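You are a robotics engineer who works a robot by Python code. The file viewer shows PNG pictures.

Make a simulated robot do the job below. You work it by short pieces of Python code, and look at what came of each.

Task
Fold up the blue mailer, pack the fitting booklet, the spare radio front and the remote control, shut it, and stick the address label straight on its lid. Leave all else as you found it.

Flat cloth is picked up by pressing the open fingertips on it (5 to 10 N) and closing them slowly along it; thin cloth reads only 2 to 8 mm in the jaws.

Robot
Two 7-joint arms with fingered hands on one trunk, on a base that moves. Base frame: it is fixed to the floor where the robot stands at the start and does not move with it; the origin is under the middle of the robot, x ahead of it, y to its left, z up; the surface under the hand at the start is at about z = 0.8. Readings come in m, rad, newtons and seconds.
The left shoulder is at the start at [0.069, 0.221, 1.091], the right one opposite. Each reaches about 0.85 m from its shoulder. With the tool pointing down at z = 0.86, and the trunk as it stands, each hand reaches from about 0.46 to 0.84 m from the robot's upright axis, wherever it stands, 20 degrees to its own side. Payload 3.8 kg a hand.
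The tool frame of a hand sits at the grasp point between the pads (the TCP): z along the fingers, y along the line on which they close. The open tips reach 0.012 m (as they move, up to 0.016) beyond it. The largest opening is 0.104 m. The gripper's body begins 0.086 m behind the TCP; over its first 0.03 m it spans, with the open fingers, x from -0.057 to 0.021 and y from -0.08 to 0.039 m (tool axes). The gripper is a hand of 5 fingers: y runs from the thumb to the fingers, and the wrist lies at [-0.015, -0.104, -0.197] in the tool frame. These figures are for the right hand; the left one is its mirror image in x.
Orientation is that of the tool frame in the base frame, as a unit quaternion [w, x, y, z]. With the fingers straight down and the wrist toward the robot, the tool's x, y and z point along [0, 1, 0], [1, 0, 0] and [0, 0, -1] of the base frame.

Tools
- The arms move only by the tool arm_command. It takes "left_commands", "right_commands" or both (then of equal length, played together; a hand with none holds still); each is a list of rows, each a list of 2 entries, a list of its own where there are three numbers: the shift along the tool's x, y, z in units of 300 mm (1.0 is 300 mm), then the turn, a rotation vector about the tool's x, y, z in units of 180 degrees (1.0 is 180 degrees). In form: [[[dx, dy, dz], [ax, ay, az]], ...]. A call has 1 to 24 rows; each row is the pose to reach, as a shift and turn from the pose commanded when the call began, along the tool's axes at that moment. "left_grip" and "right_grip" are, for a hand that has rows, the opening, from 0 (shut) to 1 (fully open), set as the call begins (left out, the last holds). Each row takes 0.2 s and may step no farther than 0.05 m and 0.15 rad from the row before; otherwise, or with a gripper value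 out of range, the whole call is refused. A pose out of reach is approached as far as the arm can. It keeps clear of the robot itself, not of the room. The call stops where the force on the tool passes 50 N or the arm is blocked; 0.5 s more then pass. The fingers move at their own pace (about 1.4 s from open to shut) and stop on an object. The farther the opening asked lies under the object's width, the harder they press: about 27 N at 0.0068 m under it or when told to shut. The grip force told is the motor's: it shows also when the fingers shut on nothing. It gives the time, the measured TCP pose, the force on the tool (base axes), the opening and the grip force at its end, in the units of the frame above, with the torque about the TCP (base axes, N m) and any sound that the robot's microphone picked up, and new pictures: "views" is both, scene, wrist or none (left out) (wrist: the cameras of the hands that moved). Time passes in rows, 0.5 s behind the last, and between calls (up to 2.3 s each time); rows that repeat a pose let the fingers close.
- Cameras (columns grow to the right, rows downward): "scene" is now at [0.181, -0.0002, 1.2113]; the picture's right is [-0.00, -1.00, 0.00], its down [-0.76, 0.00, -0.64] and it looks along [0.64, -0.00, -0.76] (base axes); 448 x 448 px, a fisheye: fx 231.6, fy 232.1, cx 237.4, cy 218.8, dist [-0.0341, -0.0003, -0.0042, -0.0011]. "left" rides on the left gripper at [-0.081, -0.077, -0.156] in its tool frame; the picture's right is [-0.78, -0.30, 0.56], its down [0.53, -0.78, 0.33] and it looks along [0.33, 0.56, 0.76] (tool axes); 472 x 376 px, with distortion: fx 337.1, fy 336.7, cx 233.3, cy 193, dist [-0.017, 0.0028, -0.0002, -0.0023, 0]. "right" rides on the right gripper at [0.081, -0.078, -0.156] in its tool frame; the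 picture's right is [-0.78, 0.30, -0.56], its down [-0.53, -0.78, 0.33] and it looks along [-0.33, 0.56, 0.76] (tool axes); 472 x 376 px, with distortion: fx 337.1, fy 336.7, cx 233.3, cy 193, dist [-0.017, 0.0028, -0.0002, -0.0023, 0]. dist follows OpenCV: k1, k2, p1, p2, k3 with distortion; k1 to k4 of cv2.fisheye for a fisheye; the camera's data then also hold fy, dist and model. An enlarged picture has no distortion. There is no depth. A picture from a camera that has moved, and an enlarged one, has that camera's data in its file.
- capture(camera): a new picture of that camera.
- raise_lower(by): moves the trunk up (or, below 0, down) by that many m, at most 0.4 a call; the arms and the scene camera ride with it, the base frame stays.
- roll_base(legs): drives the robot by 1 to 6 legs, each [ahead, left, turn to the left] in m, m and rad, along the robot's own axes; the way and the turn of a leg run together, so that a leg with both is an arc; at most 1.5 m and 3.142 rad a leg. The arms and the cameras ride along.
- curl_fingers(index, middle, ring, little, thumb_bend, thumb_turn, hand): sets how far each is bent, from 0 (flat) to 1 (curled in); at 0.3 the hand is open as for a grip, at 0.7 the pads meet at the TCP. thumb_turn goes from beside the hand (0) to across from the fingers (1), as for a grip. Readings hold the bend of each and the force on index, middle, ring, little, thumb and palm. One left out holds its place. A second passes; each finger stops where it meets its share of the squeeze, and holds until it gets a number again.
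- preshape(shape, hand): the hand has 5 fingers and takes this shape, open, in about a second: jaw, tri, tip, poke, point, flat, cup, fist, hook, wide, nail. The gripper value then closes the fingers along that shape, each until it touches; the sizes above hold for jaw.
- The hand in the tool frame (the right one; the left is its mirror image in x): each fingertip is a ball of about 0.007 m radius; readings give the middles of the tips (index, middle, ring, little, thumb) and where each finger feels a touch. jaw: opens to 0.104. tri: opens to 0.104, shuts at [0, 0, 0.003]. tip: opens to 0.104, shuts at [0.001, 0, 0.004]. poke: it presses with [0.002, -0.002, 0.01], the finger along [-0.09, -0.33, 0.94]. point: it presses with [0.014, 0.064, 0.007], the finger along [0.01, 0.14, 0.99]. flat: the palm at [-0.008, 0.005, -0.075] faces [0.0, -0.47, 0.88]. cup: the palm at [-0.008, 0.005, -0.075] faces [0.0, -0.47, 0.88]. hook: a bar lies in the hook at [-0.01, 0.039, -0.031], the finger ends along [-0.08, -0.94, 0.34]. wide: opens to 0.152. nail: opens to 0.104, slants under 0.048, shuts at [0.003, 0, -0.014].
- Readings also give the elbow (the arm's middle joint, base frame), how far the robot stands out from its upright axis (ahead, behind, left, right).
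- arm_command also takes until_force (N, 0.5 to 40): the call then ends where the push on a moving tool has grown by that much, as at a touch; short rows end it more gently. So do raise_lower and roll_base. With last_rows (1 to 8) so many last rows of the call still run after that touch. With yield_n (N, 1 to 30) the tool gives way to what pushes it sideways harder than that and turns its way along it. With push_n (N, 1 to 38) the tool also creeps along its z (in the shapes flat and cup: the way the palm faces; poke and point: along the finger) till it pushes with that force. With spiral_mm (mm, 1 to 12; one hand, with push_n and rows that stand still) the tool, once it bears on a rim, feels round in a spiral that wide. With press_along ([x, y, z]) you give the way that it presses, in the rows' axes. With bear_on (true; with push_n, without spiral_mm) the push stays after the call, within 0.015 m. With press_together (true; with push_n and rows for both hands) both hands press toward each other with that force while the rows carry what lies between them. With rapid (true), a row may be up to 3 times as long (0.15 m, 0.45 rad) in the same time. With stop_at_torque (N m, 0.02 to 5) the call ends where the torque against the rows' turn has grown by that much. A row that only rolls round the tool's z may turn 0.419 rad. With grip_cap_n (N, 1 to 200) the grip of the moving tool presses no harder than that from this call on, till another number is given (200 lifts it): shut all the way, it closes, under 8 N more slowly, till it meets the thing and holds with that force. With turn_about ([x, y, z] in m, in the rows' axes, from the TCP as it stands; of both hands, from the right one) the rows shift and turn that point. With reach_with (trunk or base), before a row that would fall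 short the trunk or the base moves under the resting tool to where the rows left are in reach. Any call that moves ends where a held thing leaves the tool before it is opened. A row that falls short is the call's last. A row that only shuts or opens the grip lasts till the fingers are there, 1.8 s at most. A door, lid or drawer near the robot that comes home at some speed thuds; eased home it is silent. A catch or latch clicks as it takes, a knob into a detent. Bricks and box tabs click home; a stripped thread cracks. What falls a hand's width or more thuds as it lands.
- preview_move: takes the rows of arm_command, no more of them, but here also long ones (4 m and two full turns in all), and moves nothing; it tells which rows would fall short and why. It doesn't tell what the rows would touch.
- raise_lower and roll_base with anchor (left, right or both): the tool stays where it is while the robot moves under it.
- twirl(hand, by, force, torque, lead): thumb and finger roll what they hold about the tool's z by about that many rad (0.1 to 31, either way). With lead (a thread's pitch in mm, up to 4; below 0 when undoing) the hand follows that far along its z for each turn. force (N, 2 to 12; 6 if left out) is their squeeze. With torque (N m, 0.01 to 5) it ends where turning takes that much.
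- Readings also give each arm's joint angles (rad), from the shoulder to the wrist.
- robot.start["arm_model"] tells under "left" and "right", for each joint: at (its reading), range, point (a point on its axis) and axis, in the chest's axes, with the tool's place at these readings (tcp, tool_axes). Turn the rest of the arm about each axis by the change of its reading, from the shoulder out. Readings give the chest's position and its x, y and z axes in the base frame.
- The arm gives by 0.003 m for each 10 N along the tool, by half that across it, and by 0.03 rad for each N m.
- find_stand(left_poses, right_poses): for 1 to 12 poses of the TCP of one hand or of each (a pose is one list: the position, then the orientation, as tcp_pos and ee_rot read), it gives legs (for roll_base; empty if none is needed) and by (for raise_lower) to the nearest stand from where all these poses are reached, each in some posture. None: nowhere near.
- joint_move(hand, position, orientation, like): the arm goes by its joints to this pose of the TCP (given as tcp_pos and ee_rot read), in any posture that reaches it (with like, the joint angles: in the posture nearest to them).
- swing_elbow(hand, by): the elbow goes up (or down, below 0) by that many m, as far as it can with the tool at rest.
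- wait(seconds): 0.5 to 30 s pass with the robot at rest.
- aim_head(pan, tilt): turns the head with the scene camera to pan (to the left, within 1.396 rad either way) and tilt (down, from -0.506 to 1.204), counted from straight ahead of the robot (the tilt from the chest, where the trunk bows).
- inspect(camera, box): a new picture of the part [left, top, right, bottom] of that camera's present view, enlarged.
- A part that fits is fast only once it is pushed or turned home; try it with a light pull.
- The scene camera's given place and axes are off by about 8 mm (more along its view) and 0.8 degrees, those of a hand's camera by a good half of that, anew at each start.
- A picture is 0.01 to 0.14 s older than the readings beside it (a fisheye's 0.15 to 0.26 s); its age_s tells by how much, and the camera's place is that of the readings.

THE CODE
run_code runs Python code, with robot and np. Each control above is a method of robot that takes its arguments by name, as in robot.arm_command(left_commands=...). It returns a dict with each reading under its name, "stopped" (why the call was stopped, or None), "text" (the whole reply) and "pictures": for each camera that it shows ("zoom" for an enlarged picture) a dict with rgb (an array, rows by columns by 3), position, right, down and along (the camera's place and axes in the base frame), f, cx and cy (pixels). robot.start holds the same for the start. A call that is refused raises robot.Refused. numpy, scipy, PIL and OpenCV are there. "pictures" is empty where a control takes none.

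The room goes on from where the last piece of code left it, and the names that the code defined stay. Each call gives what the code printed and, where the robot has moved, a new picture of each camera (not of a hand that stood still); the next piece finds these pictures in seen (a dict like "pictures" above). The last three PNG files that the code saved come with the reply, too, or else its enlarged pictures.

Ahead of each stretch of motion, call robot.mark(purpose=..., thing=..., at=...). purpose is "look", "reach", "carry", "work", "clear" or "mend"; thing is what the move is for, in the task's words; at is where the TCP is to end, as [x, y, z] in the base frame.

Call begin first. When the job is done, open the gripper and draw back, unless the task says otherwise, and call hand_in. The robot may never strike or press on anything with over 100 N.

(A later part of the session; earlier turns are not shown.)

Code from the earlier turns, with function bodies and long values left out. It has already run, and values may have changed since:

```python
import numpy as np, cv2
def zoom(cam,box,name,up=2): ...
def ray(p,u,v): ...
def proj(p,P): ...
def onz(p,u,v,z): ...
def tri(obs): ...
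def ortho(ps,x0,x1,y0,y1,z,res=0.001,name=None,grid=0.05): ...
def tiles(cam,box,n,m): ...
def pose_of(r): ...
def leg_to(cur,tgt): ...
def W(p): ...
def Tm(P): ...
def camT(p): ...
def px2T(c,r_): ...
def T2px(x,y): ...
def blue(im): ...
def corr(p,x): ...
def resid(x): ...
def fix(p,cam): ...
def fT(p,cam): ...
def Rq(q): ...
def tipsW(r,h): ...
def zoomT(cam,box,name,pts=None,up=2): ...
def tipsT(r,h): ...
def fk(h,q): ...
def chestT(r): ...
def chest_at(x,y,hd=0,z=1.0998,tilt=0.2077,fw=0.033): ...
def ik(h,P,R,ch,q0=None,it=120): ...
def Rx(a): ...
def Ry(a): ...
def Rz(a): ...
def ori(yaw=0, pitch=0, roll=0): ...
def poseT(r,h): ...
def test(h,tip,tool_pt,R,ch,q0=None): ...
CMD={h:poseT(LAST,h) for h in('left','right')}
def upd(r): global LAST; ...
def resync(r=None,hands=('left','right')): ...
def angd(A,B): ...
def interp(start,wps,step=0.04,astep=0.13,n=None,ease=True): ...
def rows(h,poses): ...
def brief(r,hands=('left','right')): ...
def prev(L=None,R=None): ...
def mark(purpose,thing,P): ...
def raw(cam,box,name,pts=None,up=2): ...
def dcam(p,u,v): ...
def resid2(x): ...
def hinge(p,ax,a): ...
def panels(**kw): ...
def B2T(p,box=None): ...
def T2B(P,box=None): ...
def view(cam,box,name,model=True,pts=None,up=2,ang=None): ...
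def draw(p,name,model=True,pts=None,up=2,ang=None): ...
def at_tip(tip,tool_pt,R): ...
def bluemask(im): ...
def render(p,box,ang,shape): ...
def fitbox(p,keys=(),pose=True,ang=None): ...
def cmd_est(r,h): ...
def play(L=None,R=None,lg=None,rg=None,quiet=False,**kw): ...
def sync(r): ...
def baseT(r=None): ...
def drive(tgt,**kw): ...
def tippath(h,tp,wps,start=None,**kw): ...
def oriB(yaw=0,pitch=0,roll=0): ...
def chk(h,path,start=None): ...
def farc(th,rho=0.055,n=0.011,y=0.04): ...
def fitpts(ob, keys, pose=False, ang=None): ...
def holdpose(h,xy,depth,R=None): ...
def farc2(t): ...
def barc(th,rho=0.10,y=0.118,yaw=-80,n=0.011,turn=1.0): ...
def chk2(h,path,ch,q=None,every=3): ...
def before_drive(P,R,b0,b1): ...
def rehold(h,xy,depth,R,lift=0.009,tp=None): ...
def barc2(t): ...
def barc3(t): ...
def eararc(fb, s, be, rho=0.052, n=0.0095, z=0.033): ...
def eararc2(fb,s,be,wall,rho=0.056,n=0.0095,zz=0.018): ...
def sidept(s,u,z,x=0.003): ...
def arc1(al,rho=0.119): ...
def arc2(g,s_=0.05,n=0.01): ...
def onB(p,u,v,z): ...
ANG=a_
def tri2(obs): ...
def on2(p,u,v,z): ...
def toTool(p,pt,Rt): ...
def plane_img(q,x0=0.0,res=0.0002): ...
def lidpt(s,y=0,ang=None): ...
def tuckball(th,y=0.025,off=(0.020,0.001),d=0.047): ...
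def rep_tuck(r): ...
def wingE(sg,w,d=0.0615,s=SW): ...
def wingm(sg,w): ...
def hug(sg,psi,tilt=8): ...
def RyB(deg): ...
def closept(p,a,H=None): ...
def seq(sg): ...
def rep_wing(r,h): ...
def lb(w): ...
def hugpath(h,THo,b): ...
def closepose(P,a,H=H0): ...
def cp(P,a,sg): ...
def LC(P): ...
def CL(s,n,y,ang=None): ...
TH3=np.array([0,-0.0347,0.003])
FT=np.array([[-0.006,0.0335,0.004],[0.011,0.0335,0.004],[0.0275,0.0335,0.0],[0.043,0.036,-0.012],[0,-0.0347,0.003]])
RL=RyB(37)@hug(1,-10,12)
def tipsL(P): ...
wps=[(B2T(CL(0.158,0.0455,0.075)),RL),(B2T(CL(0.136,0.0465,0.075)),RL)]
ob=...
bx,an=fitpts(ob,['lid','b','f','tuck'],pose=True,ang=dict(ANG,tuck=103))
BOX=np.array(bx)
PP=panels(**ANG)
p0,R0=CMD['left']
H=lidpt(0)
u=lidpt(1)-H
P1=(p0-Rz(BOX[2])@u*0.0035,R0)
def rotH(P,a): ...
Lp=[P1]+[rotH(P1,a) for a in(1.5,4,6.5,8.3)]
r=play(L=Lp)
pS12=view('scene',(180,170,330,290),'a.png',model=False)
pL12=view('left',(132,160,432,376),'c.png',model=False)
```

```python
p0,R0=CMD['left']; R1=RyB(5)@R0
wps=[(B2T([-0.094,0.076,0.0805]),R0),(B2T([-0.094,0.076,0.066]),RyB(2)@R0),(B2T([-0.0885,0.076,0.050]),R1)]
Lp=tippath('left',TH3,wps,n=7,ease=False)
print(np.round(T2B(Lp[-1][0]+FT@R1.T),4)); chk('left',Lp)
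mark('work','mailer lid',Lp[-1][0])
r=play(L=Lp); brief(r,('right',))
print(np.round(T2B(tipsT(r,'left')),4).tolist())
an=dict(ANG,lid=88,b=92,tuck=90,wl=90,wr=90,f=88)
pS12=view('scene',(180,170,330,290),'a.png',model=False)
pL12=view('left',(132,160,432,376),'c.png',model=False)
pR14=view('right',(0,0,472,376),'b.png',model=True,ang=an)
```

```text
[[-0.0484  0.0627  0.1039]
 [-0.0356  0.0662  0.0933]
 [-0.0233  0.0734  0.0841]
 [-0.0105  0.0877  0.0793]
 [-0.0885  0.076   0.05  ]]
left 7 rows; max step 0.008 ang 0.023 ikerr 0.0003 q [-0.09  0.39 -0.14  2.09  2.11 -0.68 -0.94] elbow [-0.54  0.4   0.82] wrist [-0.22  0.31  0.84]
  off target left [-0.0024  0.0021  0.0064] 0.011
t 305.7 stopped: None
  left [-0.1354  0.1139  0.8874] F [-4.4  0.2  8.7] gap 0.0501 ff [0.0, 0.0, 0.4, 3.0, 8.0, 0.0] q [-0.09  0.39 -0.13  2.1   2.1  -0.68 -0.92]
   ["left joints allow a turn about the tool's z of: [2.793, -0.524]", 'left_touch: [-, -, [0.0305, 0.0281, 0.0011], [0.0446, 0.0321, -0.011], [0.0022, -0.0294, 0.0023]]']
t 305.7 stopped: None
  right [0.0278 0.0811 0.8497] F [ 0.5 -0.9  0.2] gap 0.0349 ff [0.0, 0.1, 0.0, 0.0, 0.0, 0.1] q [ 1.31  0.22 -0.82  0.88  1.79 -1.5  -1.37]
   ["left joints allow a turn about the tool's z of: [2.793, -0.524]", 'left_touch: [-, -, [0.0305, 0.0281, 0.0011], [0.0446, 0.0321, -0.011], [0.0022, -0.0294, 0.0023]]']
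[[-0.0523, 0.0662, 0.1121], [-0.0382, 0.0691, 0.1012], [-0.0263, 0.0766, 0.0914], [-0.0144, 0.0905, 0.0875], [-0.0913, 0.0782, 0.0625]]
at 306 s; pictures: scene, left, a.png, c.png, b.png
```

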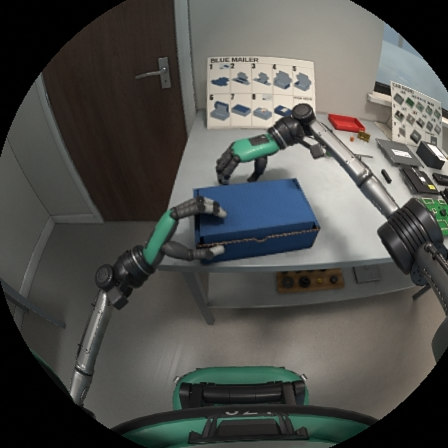

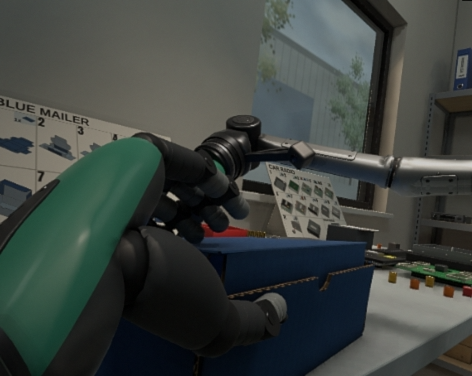

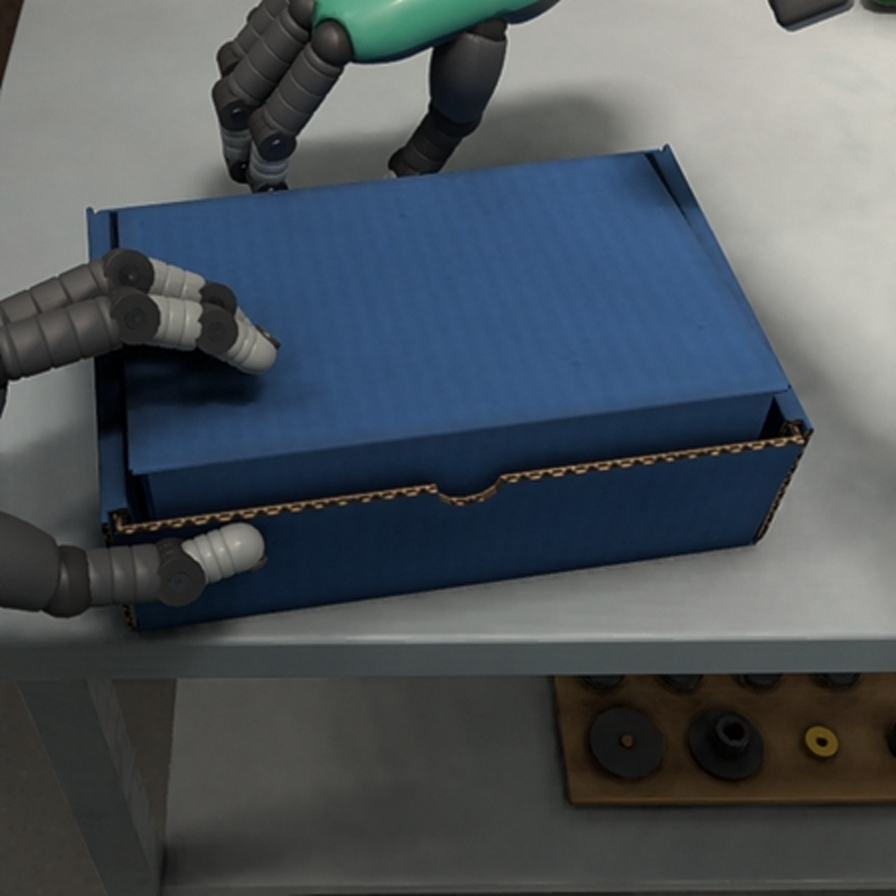

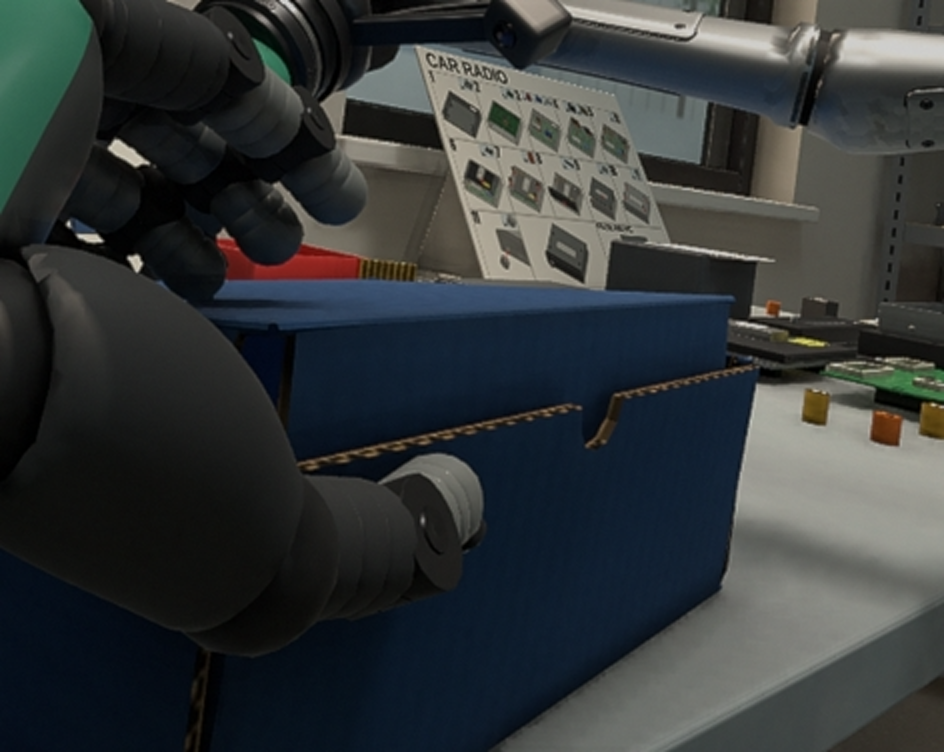

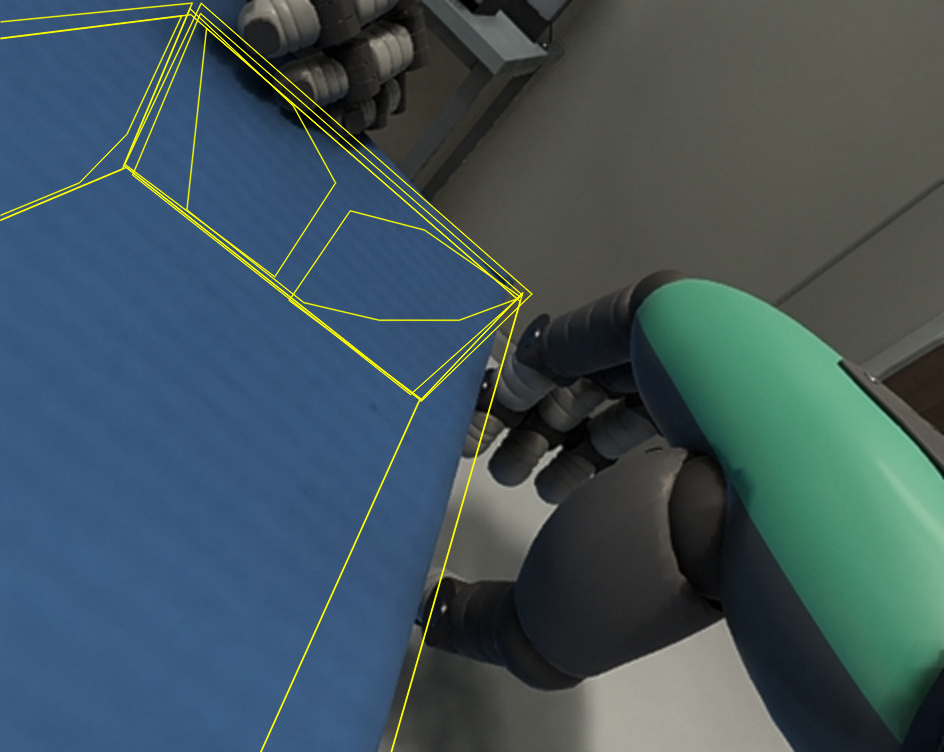

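```python
p0,R0=CMD['right']; q0=T2B(p0); Rt2=oriB(92,0)
top=(B2T([-0.052,-0.03,0.099]),Rt2)
Rp=interp(CMD['right'],[(B2T(q0+[0.012,-0.005,0.03]),R0),(B2T([0.08,-0.005,0.115]),oriB(95,10)),(B2T([0.0,-0.025,0.122]),Rt2),(B2T([-0.047,-0.03,0.113]),Rt2),top],step=0.035)
pl0,Rl0=CMD['left']
Lp=[CMD['left']]*(len(Rp)-4)+interp(CMD['left'],[(pl0+Rz(BOX[2])@[-0.006,0,0.004],Rl0)],n=4,ease=False)
chk('right',Rp); prev(R=Rp)
mark('work','mailer lid',B2T([-0.052,-0.03,0.082]))
r=play(L=Lp,R=Rp)
print(np.round(T2B(tipsT(r,'right')),4).tolist())
```

```text
right 8 rows; max step 0.034 ang 0.118 ikerr 0.0001 q [ 1.21  0.7  -0.86  1.86  1.67 -1.5  -0.72] elbow [-0.28 -0.32  0.98] wrist [-0.07 -0.09  1.1 ]
every row is in reach
right fingertips at the last pose, as now bent (base frame): [[0.492, 0.61, 0.899], [0.508, 0.607, 0.899], [0.524, 0.606, 0.903], [0.541, 0.606, 0.915], [0.492, 0.558, 0.9]]
  off target left [ 0.0034 -0.0026 -0.0055] 0.005
t 307.9 stopped: None
  left [-0.137   0.1105  0.8848] F [1.4 1.6 1.5] gap 0.0565 ff [0.0, 0.1, 0.1, 2.0, 0.1, 0.0] q [-0.1   0.39 -0.13  2.12  2.09 -0.67 -0.93]
  right [-0.103   0.0097  0.9029] F [-0.8 -0.4  0.2] gap 0.0349 ff [0.0, 0.0, 0.0, 0.1, 0.1, 0.0] q [ 1.23  0.72 -0.88  1.86  1.69 -1.48 -0.72]
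   ["left joints allow a turn about the tool's z of: [2.793, -1.047]", "right joints allow a turn about the tool's z of: [3.84, -2.443]", 'left_touch: [-, -, -, [0.0466, 0.0322, -0.0112], -]']
[[-0.0573, -0.0057, 0.0956], [-0.0399, -0.0073, 0.0949], [-0.0239, -0.0046, 0.0997], [-0.0087, -0.0034, 0.1117], [-0.0485, -0.0566, 0.0963]]
at 308 s; pictures: scene, right, left
```

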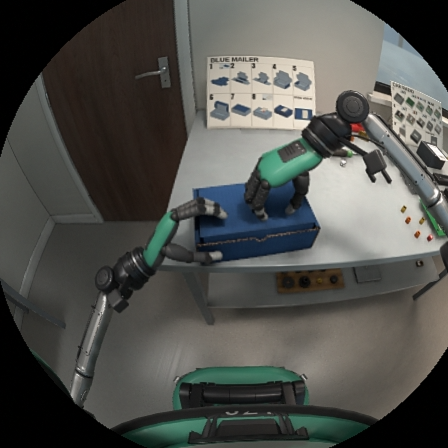

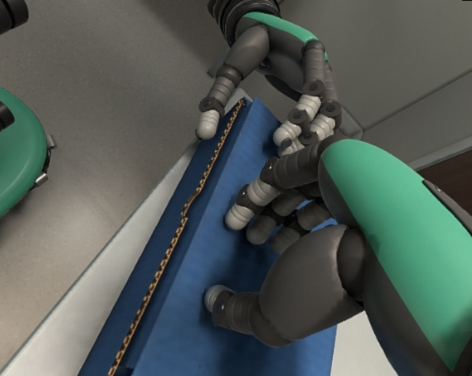

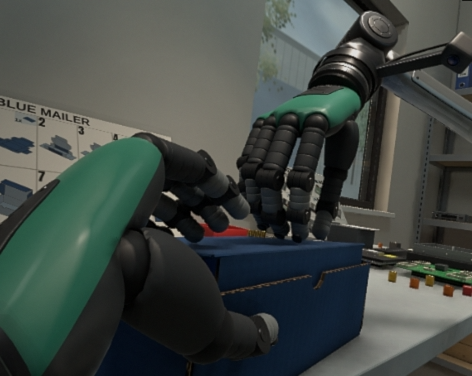

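```python
dn=(B2T([-0.053,-0.03,0.072]),Rt2)
r=play(R=interp(CMD['right'],[dn],n=6,ease=False),until_force=9); brief(r,('left',))
print(np.round(T2B(tipsT(r,'right')),4).tolist()); print(np.round(T2B(tipsT(r,'left')),4).tolist())
pS12=view('scene',(180,170,330,290),'a.png',model=False)
pL12=view('left',(172,180,412,376),'c.png',model=False)
pR14=view('right',(40,60,340,376),'b.png',model=False)
```

```text
off target right [ 0.0034 -0.0013  0.0052] 0.007
t 309.8 stopped: stopped in row 6 (right hand): the force on the tool changed by as much as was asked; the commanded pose now lies on the row's line, as far along as the tool got
  right [-0.1029  0.0093  0.8814] F [0.5 0.4 3.3] gap 0.0343 ff [0.1, 2.0, 0.0, 0.0, 0.4, 0.0] q [ 1.19  0.72 -0.89  1.86  1.66 -1.46 -0.75]
   ["right joints allow a turn about the tool's z of: [3.316, -2.443]", "stopped in row 6 (right hand): the force on the tool changed by as much as was asked; the commanded pose now lies on the row's line, as far along as the tool got", 'right_touch: [-, [-0.0151, 0.0215, 0.0118], -, -, [0.0043, -0.0291, 0.0121]]']
t 309.8 stopped: stopped in row 6 (right hand): the force on the tool changed by as much as was asked; the commanded pose now lies on the row's line, as far along as the tool got
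  left [-0.1397  0.1111  0.8861] F [-0.  -0.6  0.4] gap 0.0524 ff [0.1, 0.0, 0.0, 0.0, 0.0, 0.0] q [-0.11  0.39 -0.13  2.12  2.09 -0.67 -0.93]
   ["right joints allow a turn about the tool's z of: [3.316, -2.443]", "stopped in row 6 (right hand): the force on the tool changed by as much as was asked; the commanded pose now lies on the row's line, as far along as the tool got", 'right_touch: [-, [-0.0151, 0.0215, 0.0118], -, -, [0.0043, -0.0291, 0.0121]]']
[[-0.0556, -0.0071, 0.0729], [-0.0398, -0.0078, 0.0734], [-0.0238, -0.0051, 0.0782], [-0.0087, -0.0039, 0.0902], [-0.0488, -0.0563, 0.075]]
[[-0.0568, 0.064, 0.1107], [-0.0428, 0.0669, 0.0998], [-0.0296, 0.0741, 0.0908], [-0.0189, 0.0882, 0.0868], [-0.0956, 0.0765, 0.0567]]
at 310 s; pictures: scene, right, left, a.png, c.png, b.png
```

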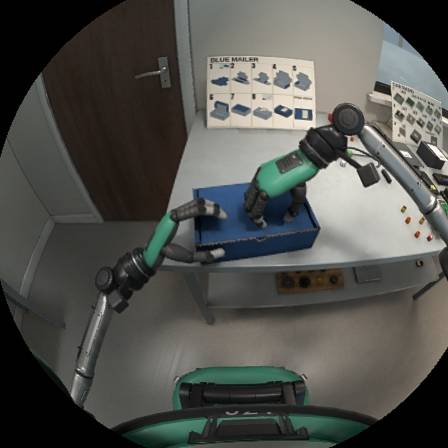

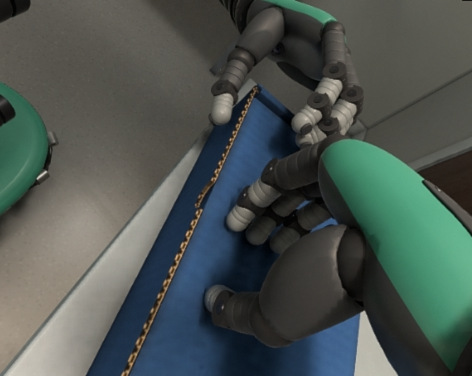

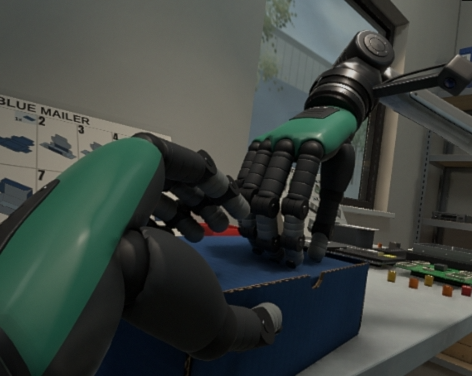

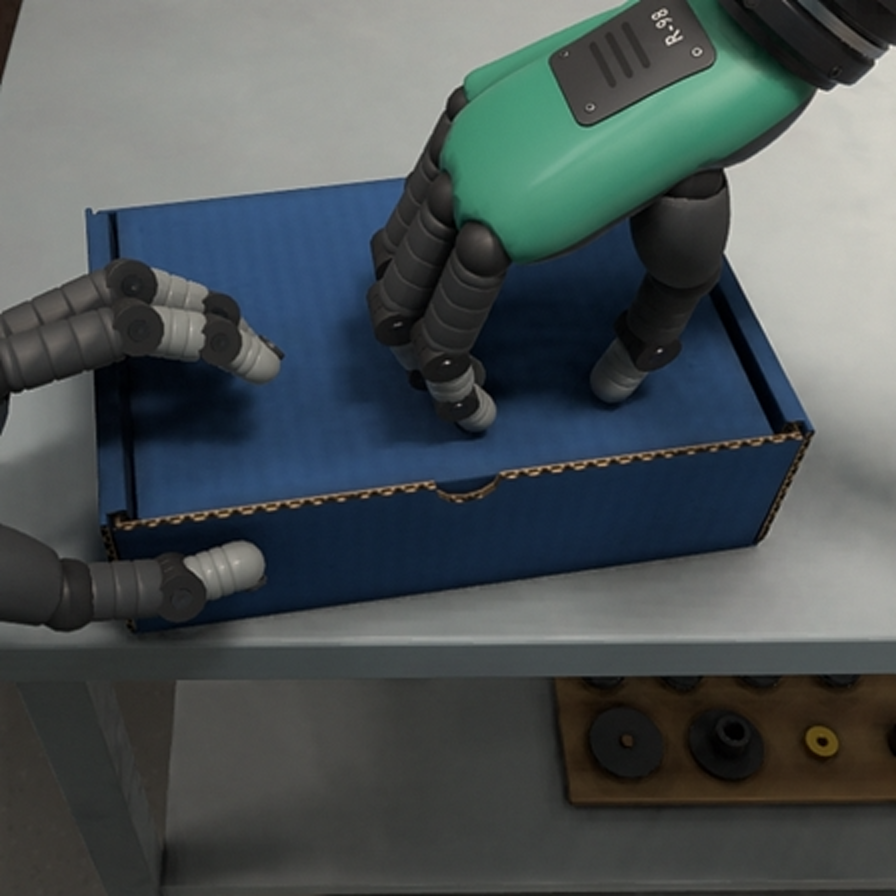

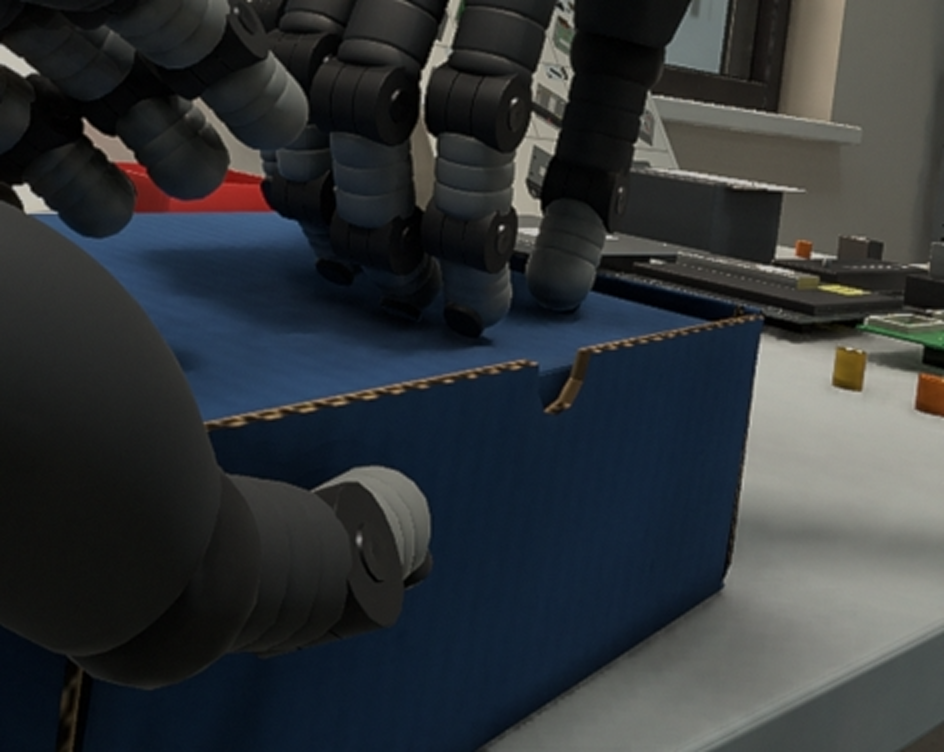

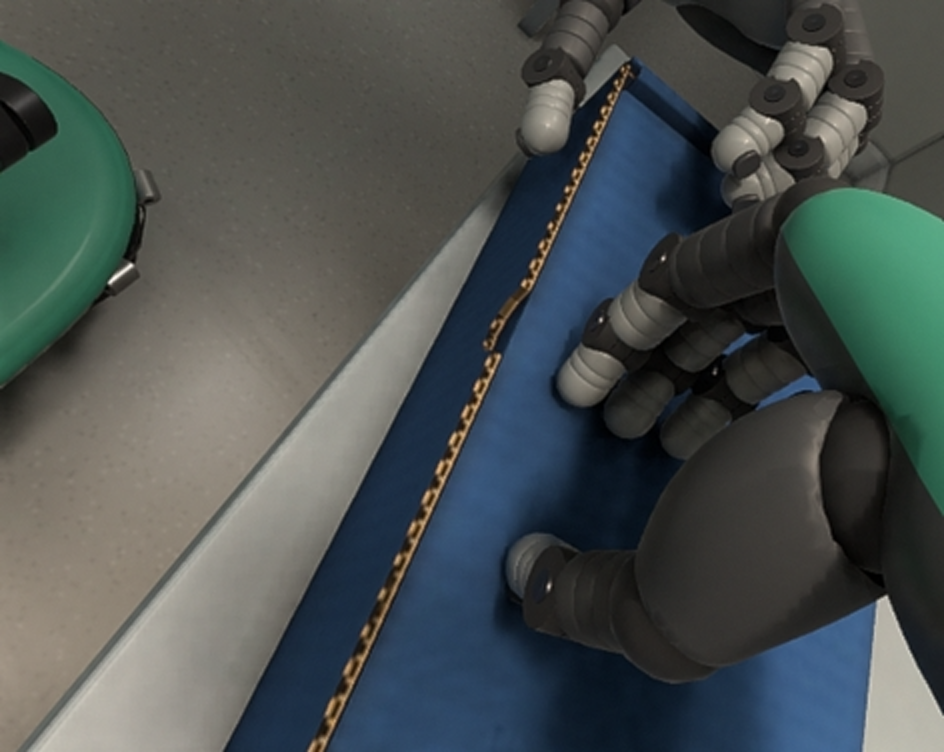

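```python
p0,R0=CMD['right']
mark('clear','mailer lid',p0+[0,0,0.04])
r=play(R=interp(CMD['right'],[(p0+[0,0,0.04],Rt2)],n=5)); brief(r,('left',))
pS12=view('scene',(180,170,330,290),'a.png',model=False)
pL12=view('left',(172,180,412,376),'c.png',model=False)
pR14=view('right',(40,60,340,376),'b.png',model=False)
```

```text
t 311.2 stopped: None
  right [-0.1035  0.0096  0.9223] F [-0.5  0.3 -0.8] gap 0.0359 ff [0.1, 0.0, 0.1, 0.1, 0.0, 0.0] q [ 1.26  0.7  -0.86  1.85  1.7  -1.52 -0.69]
   ["right joints allow a turn about the tool's z of: [3.84, -2.443]"]
t 311.2 stopped: None
  left [-0.1394  0.1112  0.886 ] F [ 0.6  0.5 -0.3] gap 0.0524 ff [0.0, 0.1, 0.0, 0.0, 0.1, 0.0] q [-0.11  0.39 -0.13  2.12  2.09 -0.67 -0.93]
   ["right joints allow a turn about the tool's z of: [3.84, -2.443]"]
at 311 s; pictures: scene, right, a.png, c.png, b.png
```

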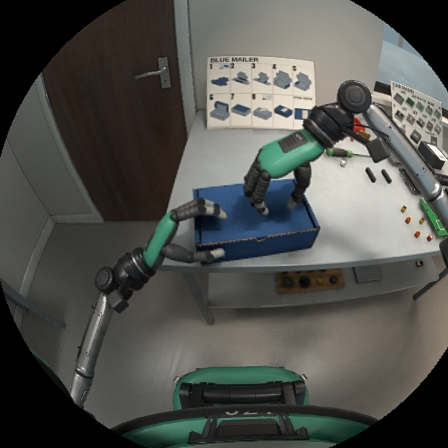

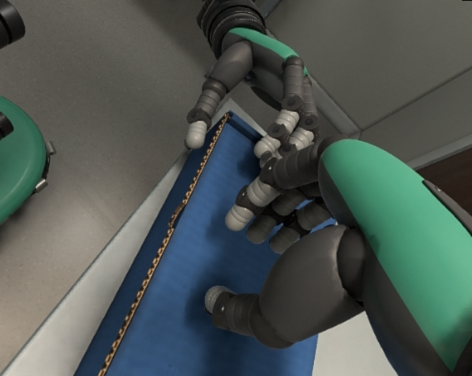

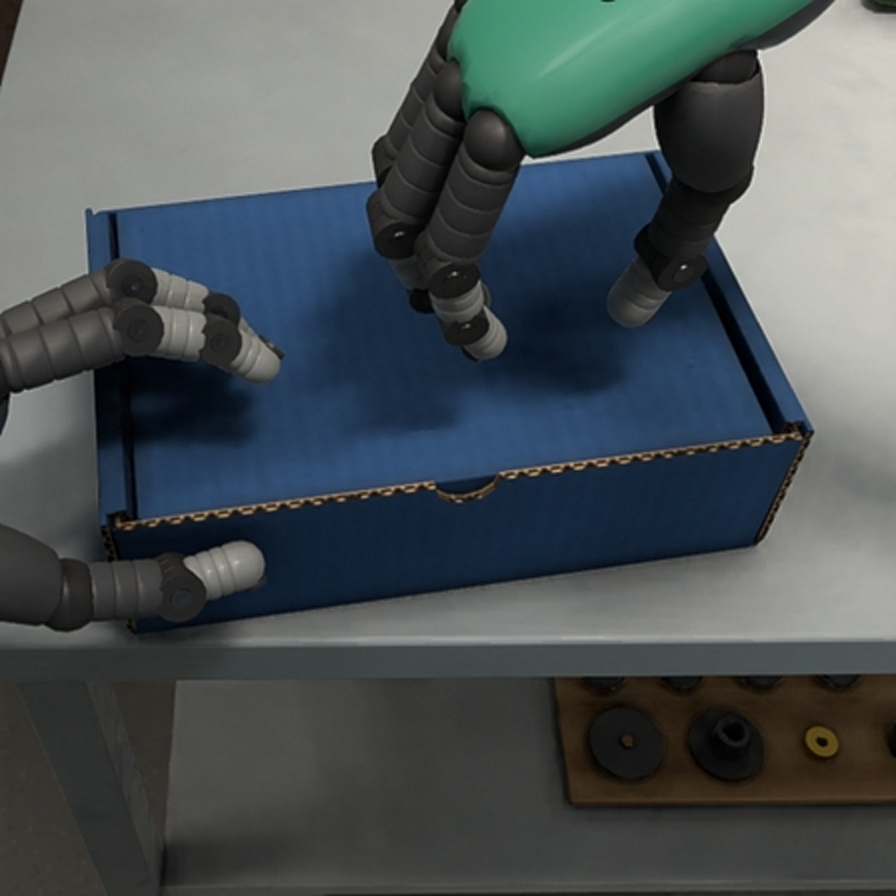

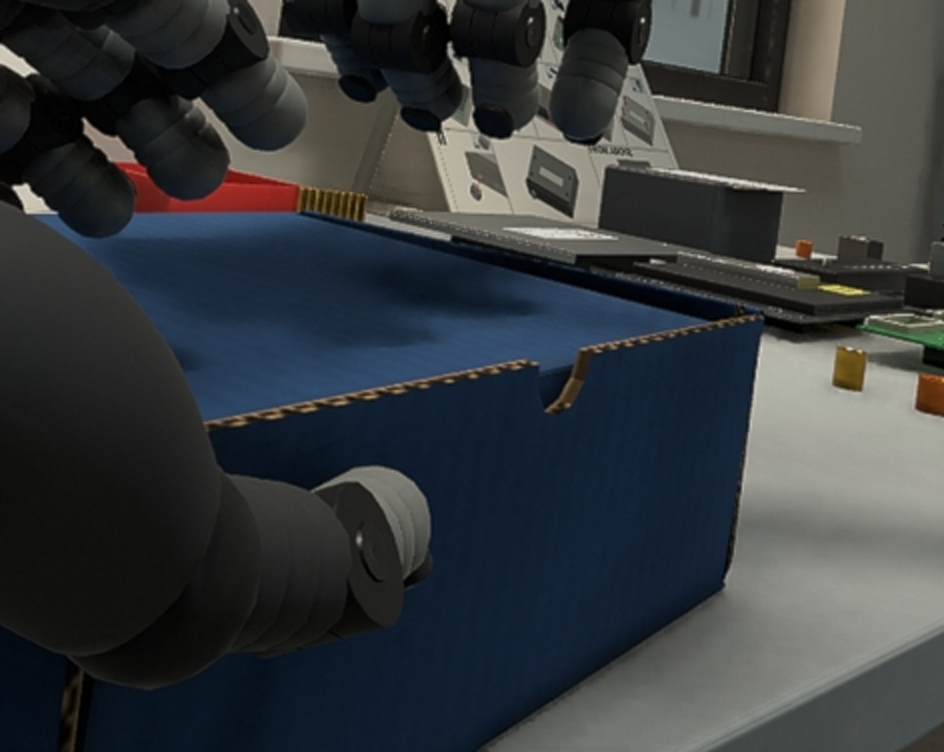

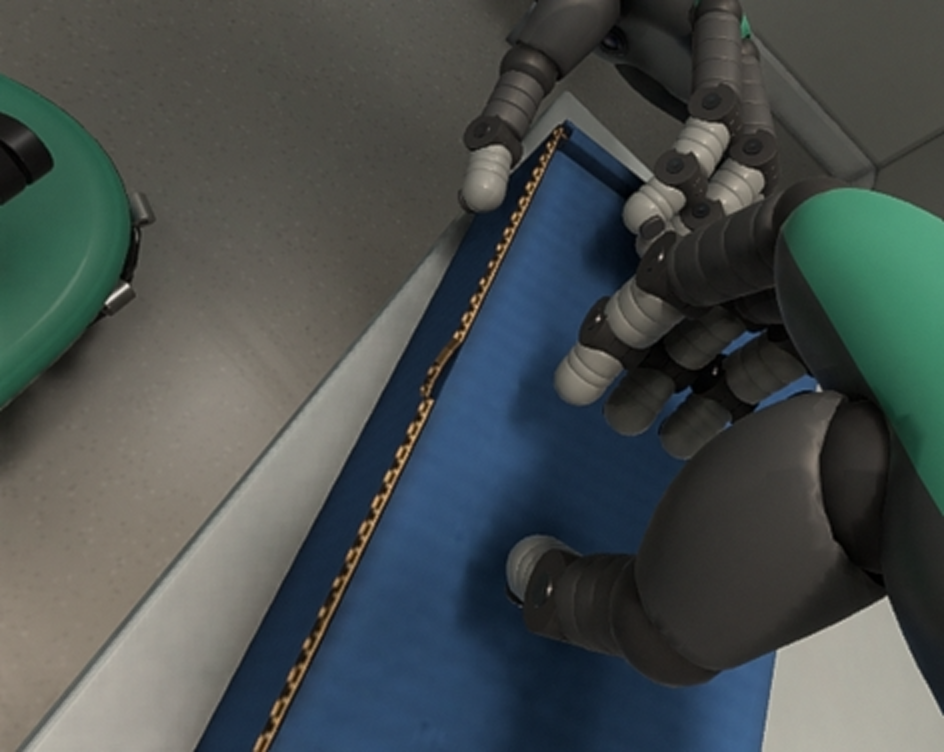

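```python
ANG.update(lid=90.4,tuck=90,wl=90,wr=90)
ps=view('scene',[0,0,448,448],'s.png',model=False)
pr=view('right',[0,0,472,376],'r.png',model=False)
pl=view('left',[0,0,472,376],'l.png',model=False)
print(ps['rgb'].shape,pr['rgb'].shape)
```

```text
(448, 448, 3) (376, 472, 3)
at 311 s; pictures: s.png, r.png, l.png
```

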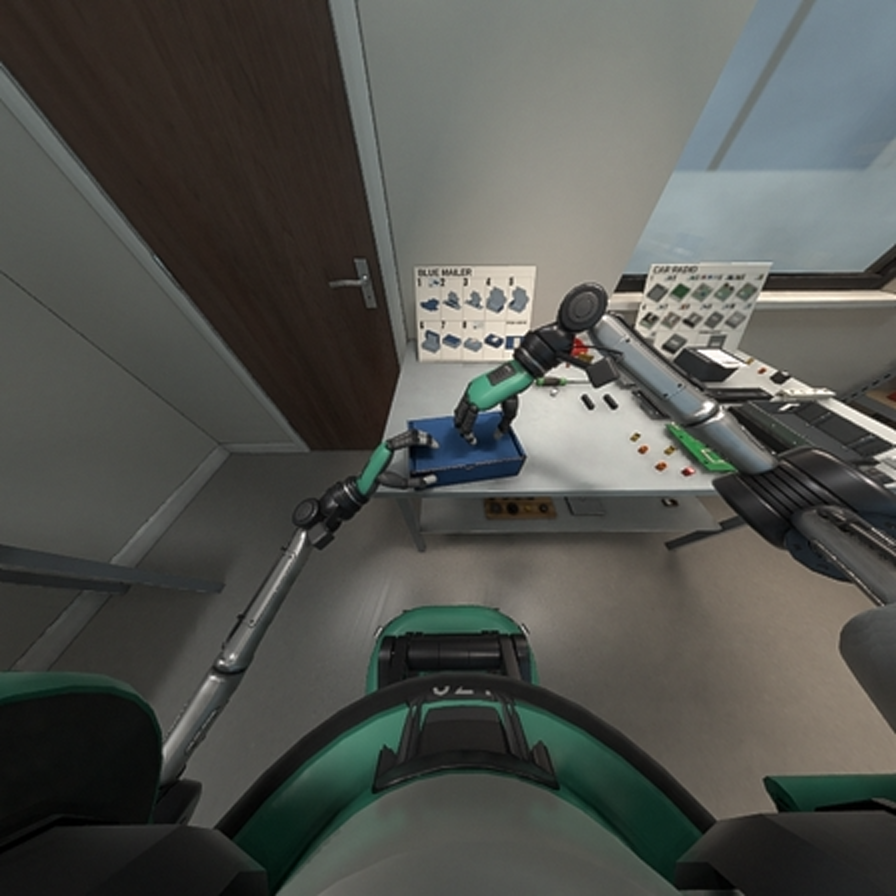

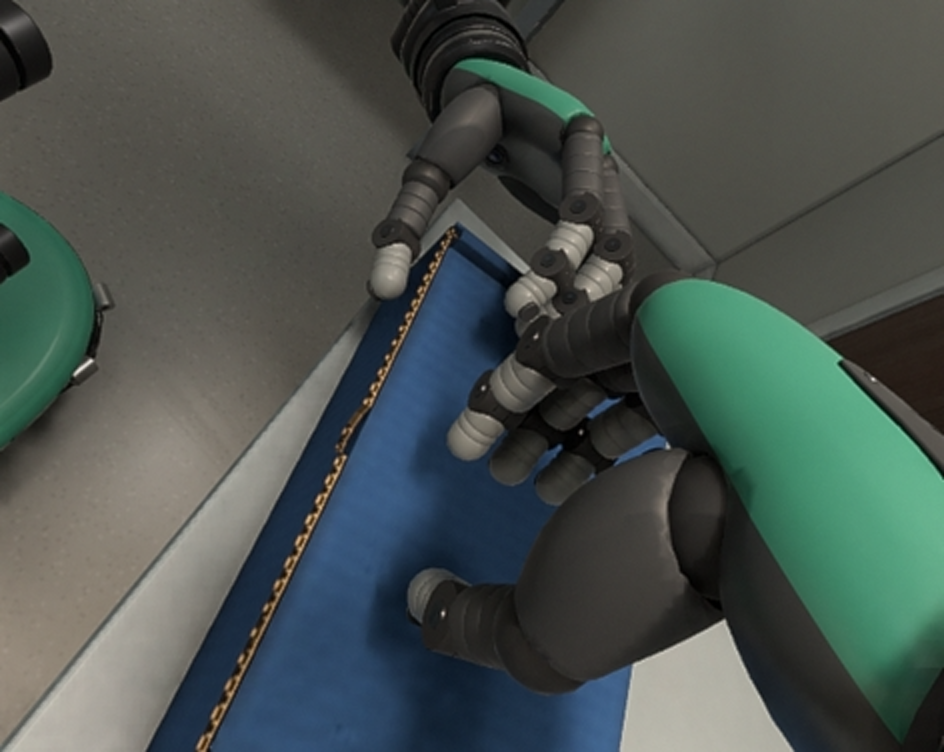

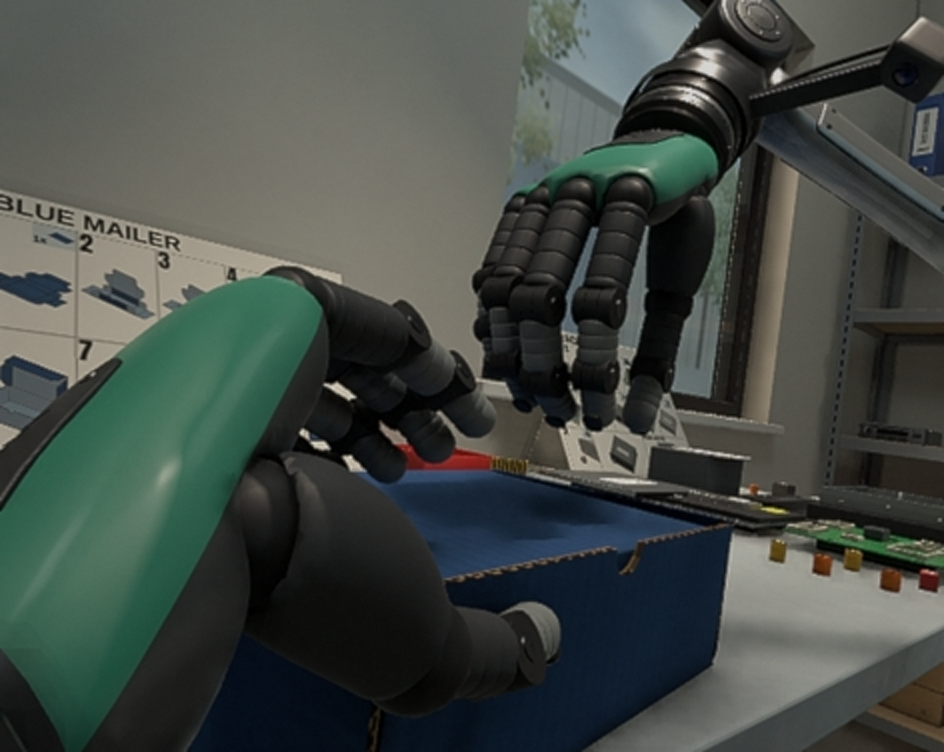

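```python
pb=view('scene',[226,155,276,185],'b.png',model=False)
pd=view('scene',[330,162,380,200],'d.png',model=False)
px=view('scene',[195,195,275,255],'x.png',model=True)
print(pb['rgb'].shape)
print(robot.start['text'][:3000])
```

```text
(448, 448, 3)
t: 0.0
left_tcp_pos: [0.582, 0.2159, 1.0072]
left_ee_rot: [0.0, 0.707, 0.707, 0.0]
left_ft_force: [0.9, 0.6, 0.4]
left_torque: [0.0, -0.01, 0.04]
left_finger_gap: 0.1032
left_gripper_force: 0.0
left_shape: jaw
left_bend: [0.3, 0.3, 0.3, 0.3, 0.3, 0.97]
left_finger forces: [0.0, 0.1, 0.0, 0.1, 0.0, 0.0]
left_fingertips: [[-0.0057, 0.0578, 0.0032], [0.0108, 0.0585, 0.004], [0.0284, 0.0593, -0.0001], [0.0431, 0.0569, -0.0194], [0.0, -0.0584, 0.0018]]
left_joint angles: [1.094, 0.347, -0.213, 1.838, 0.421, -1.981, 0.312]
left_elbow: [0.3014, 0.3142, 0.9396]
right_tcp_pos: [0.5322, -0.1532, 1.0094]
right_ee_rot: [0.001, 0.707, 0.707, 0.0]
right_ft_force: [0.0, 0.0, -0.5]
right_torque: [0.02, 0.0, 0.02]
right_finger_gap: 0.1037
right_gripper_force: 0.1
right_shape: jaw
right_bend: [0.3, 0.3, 0.3, 0.3, 0.3, 0.97]
right_finger forces: [0.1, 0.0, 0.1, 0.1, 0.0, 0.0]
right_fingertips: [[0.0059, 0.0577, 0.0027], [-0.0108, 0.0592, 0.0037], [-0.0284, 0.0596, -0.0002], [-0.0432, 0.0568, -0.0185], [0.0, -0.0591, 0.0016]]
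right_joint angles: [1.176, 0.504, -0.485, 2.023, 0.656, -2.007, 0.693]
right_elbow: [0.2992, -0.3494, 0.9616]
trunk travel left (down, up): [-0.175, 0.281]
robot x, y, heading: [-0.0031, -0.0003, -0.0]
stands out: [0.658, 0.32, 0.382, 0.424]
chest position: [0.0293, -0.0011, 1.0991]
chest axes: [[0.9785, 0.0, -0.2062], [0.0, 1.0, 0.0], [0.2062, 0.0, 0.9785]]
head pan, tilt: [-0.003, 0.661]
at 311 s; pictures: b.png, d.png, x.png
```

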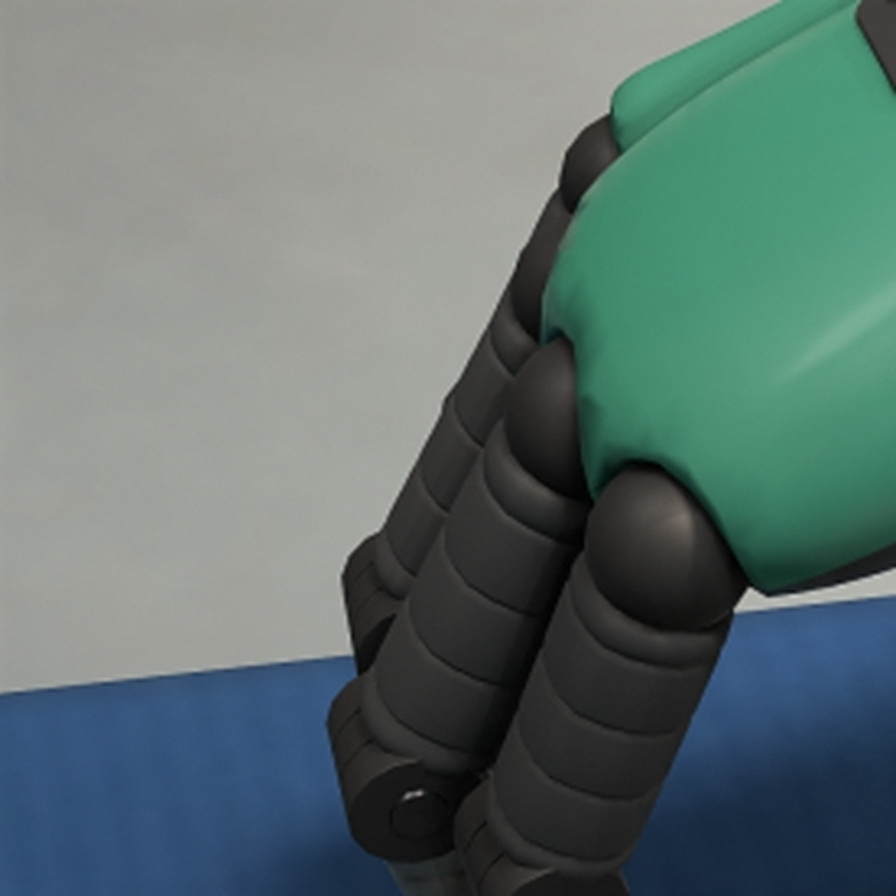

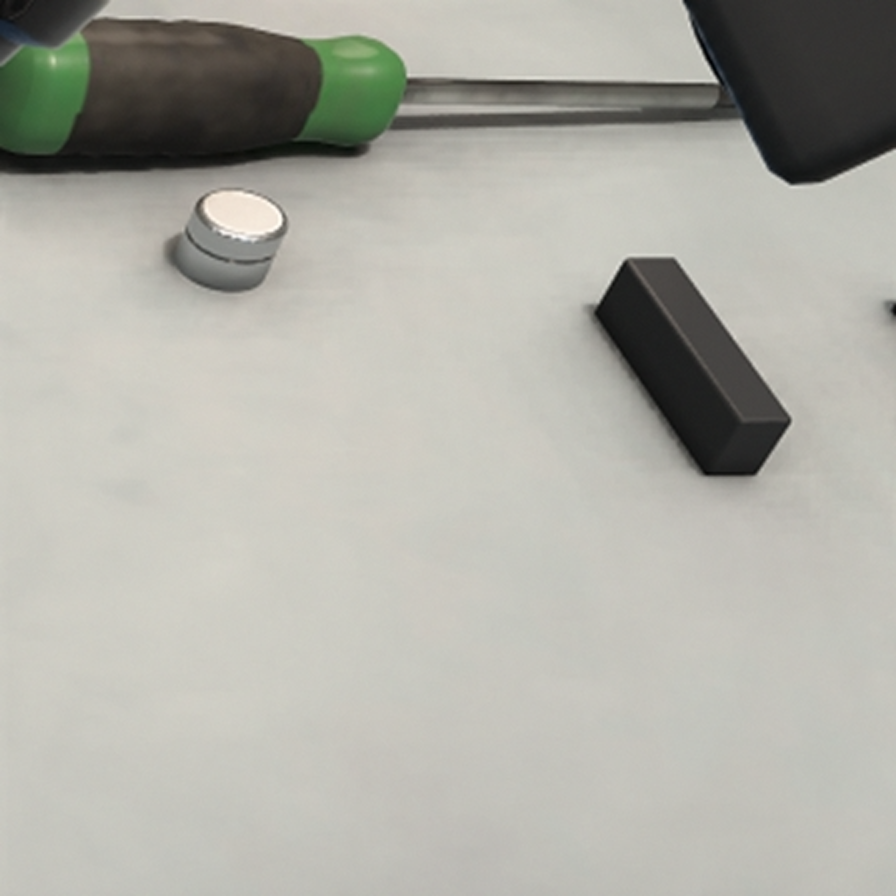

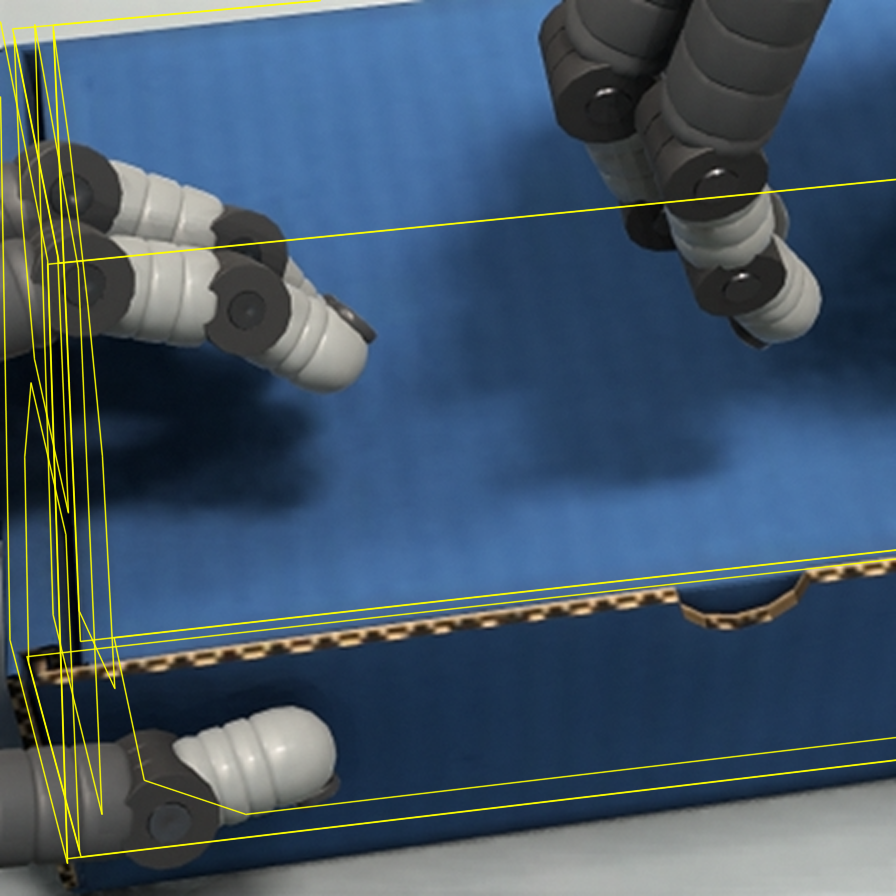

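```python
raw=robot.capture(camera='scene')['pictures']['scene']
from PIL import Image
Image.fromarray(raw['rgb']).resize((896,896),Image.LANCZOS).save('raw.png')
```

```text
at 311 s; pictures: raw.png
```

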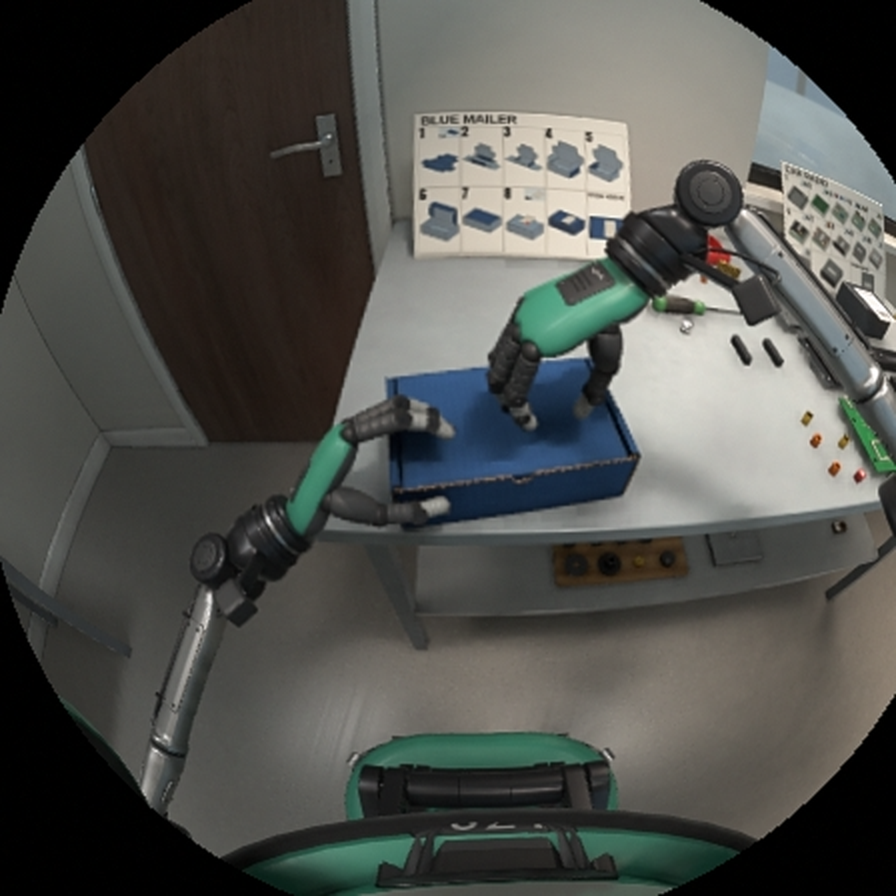

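```python
pb=view('scene',[248,78,318,135],'b.png',model=False)
pd=view('scene',[405,132,448,178],'d.png',model=False)
px=view('scene',[185,150,330,285],'x.png',model=True)
```

```text
at 311 s; pictures: b.png, d.png, x.png
```

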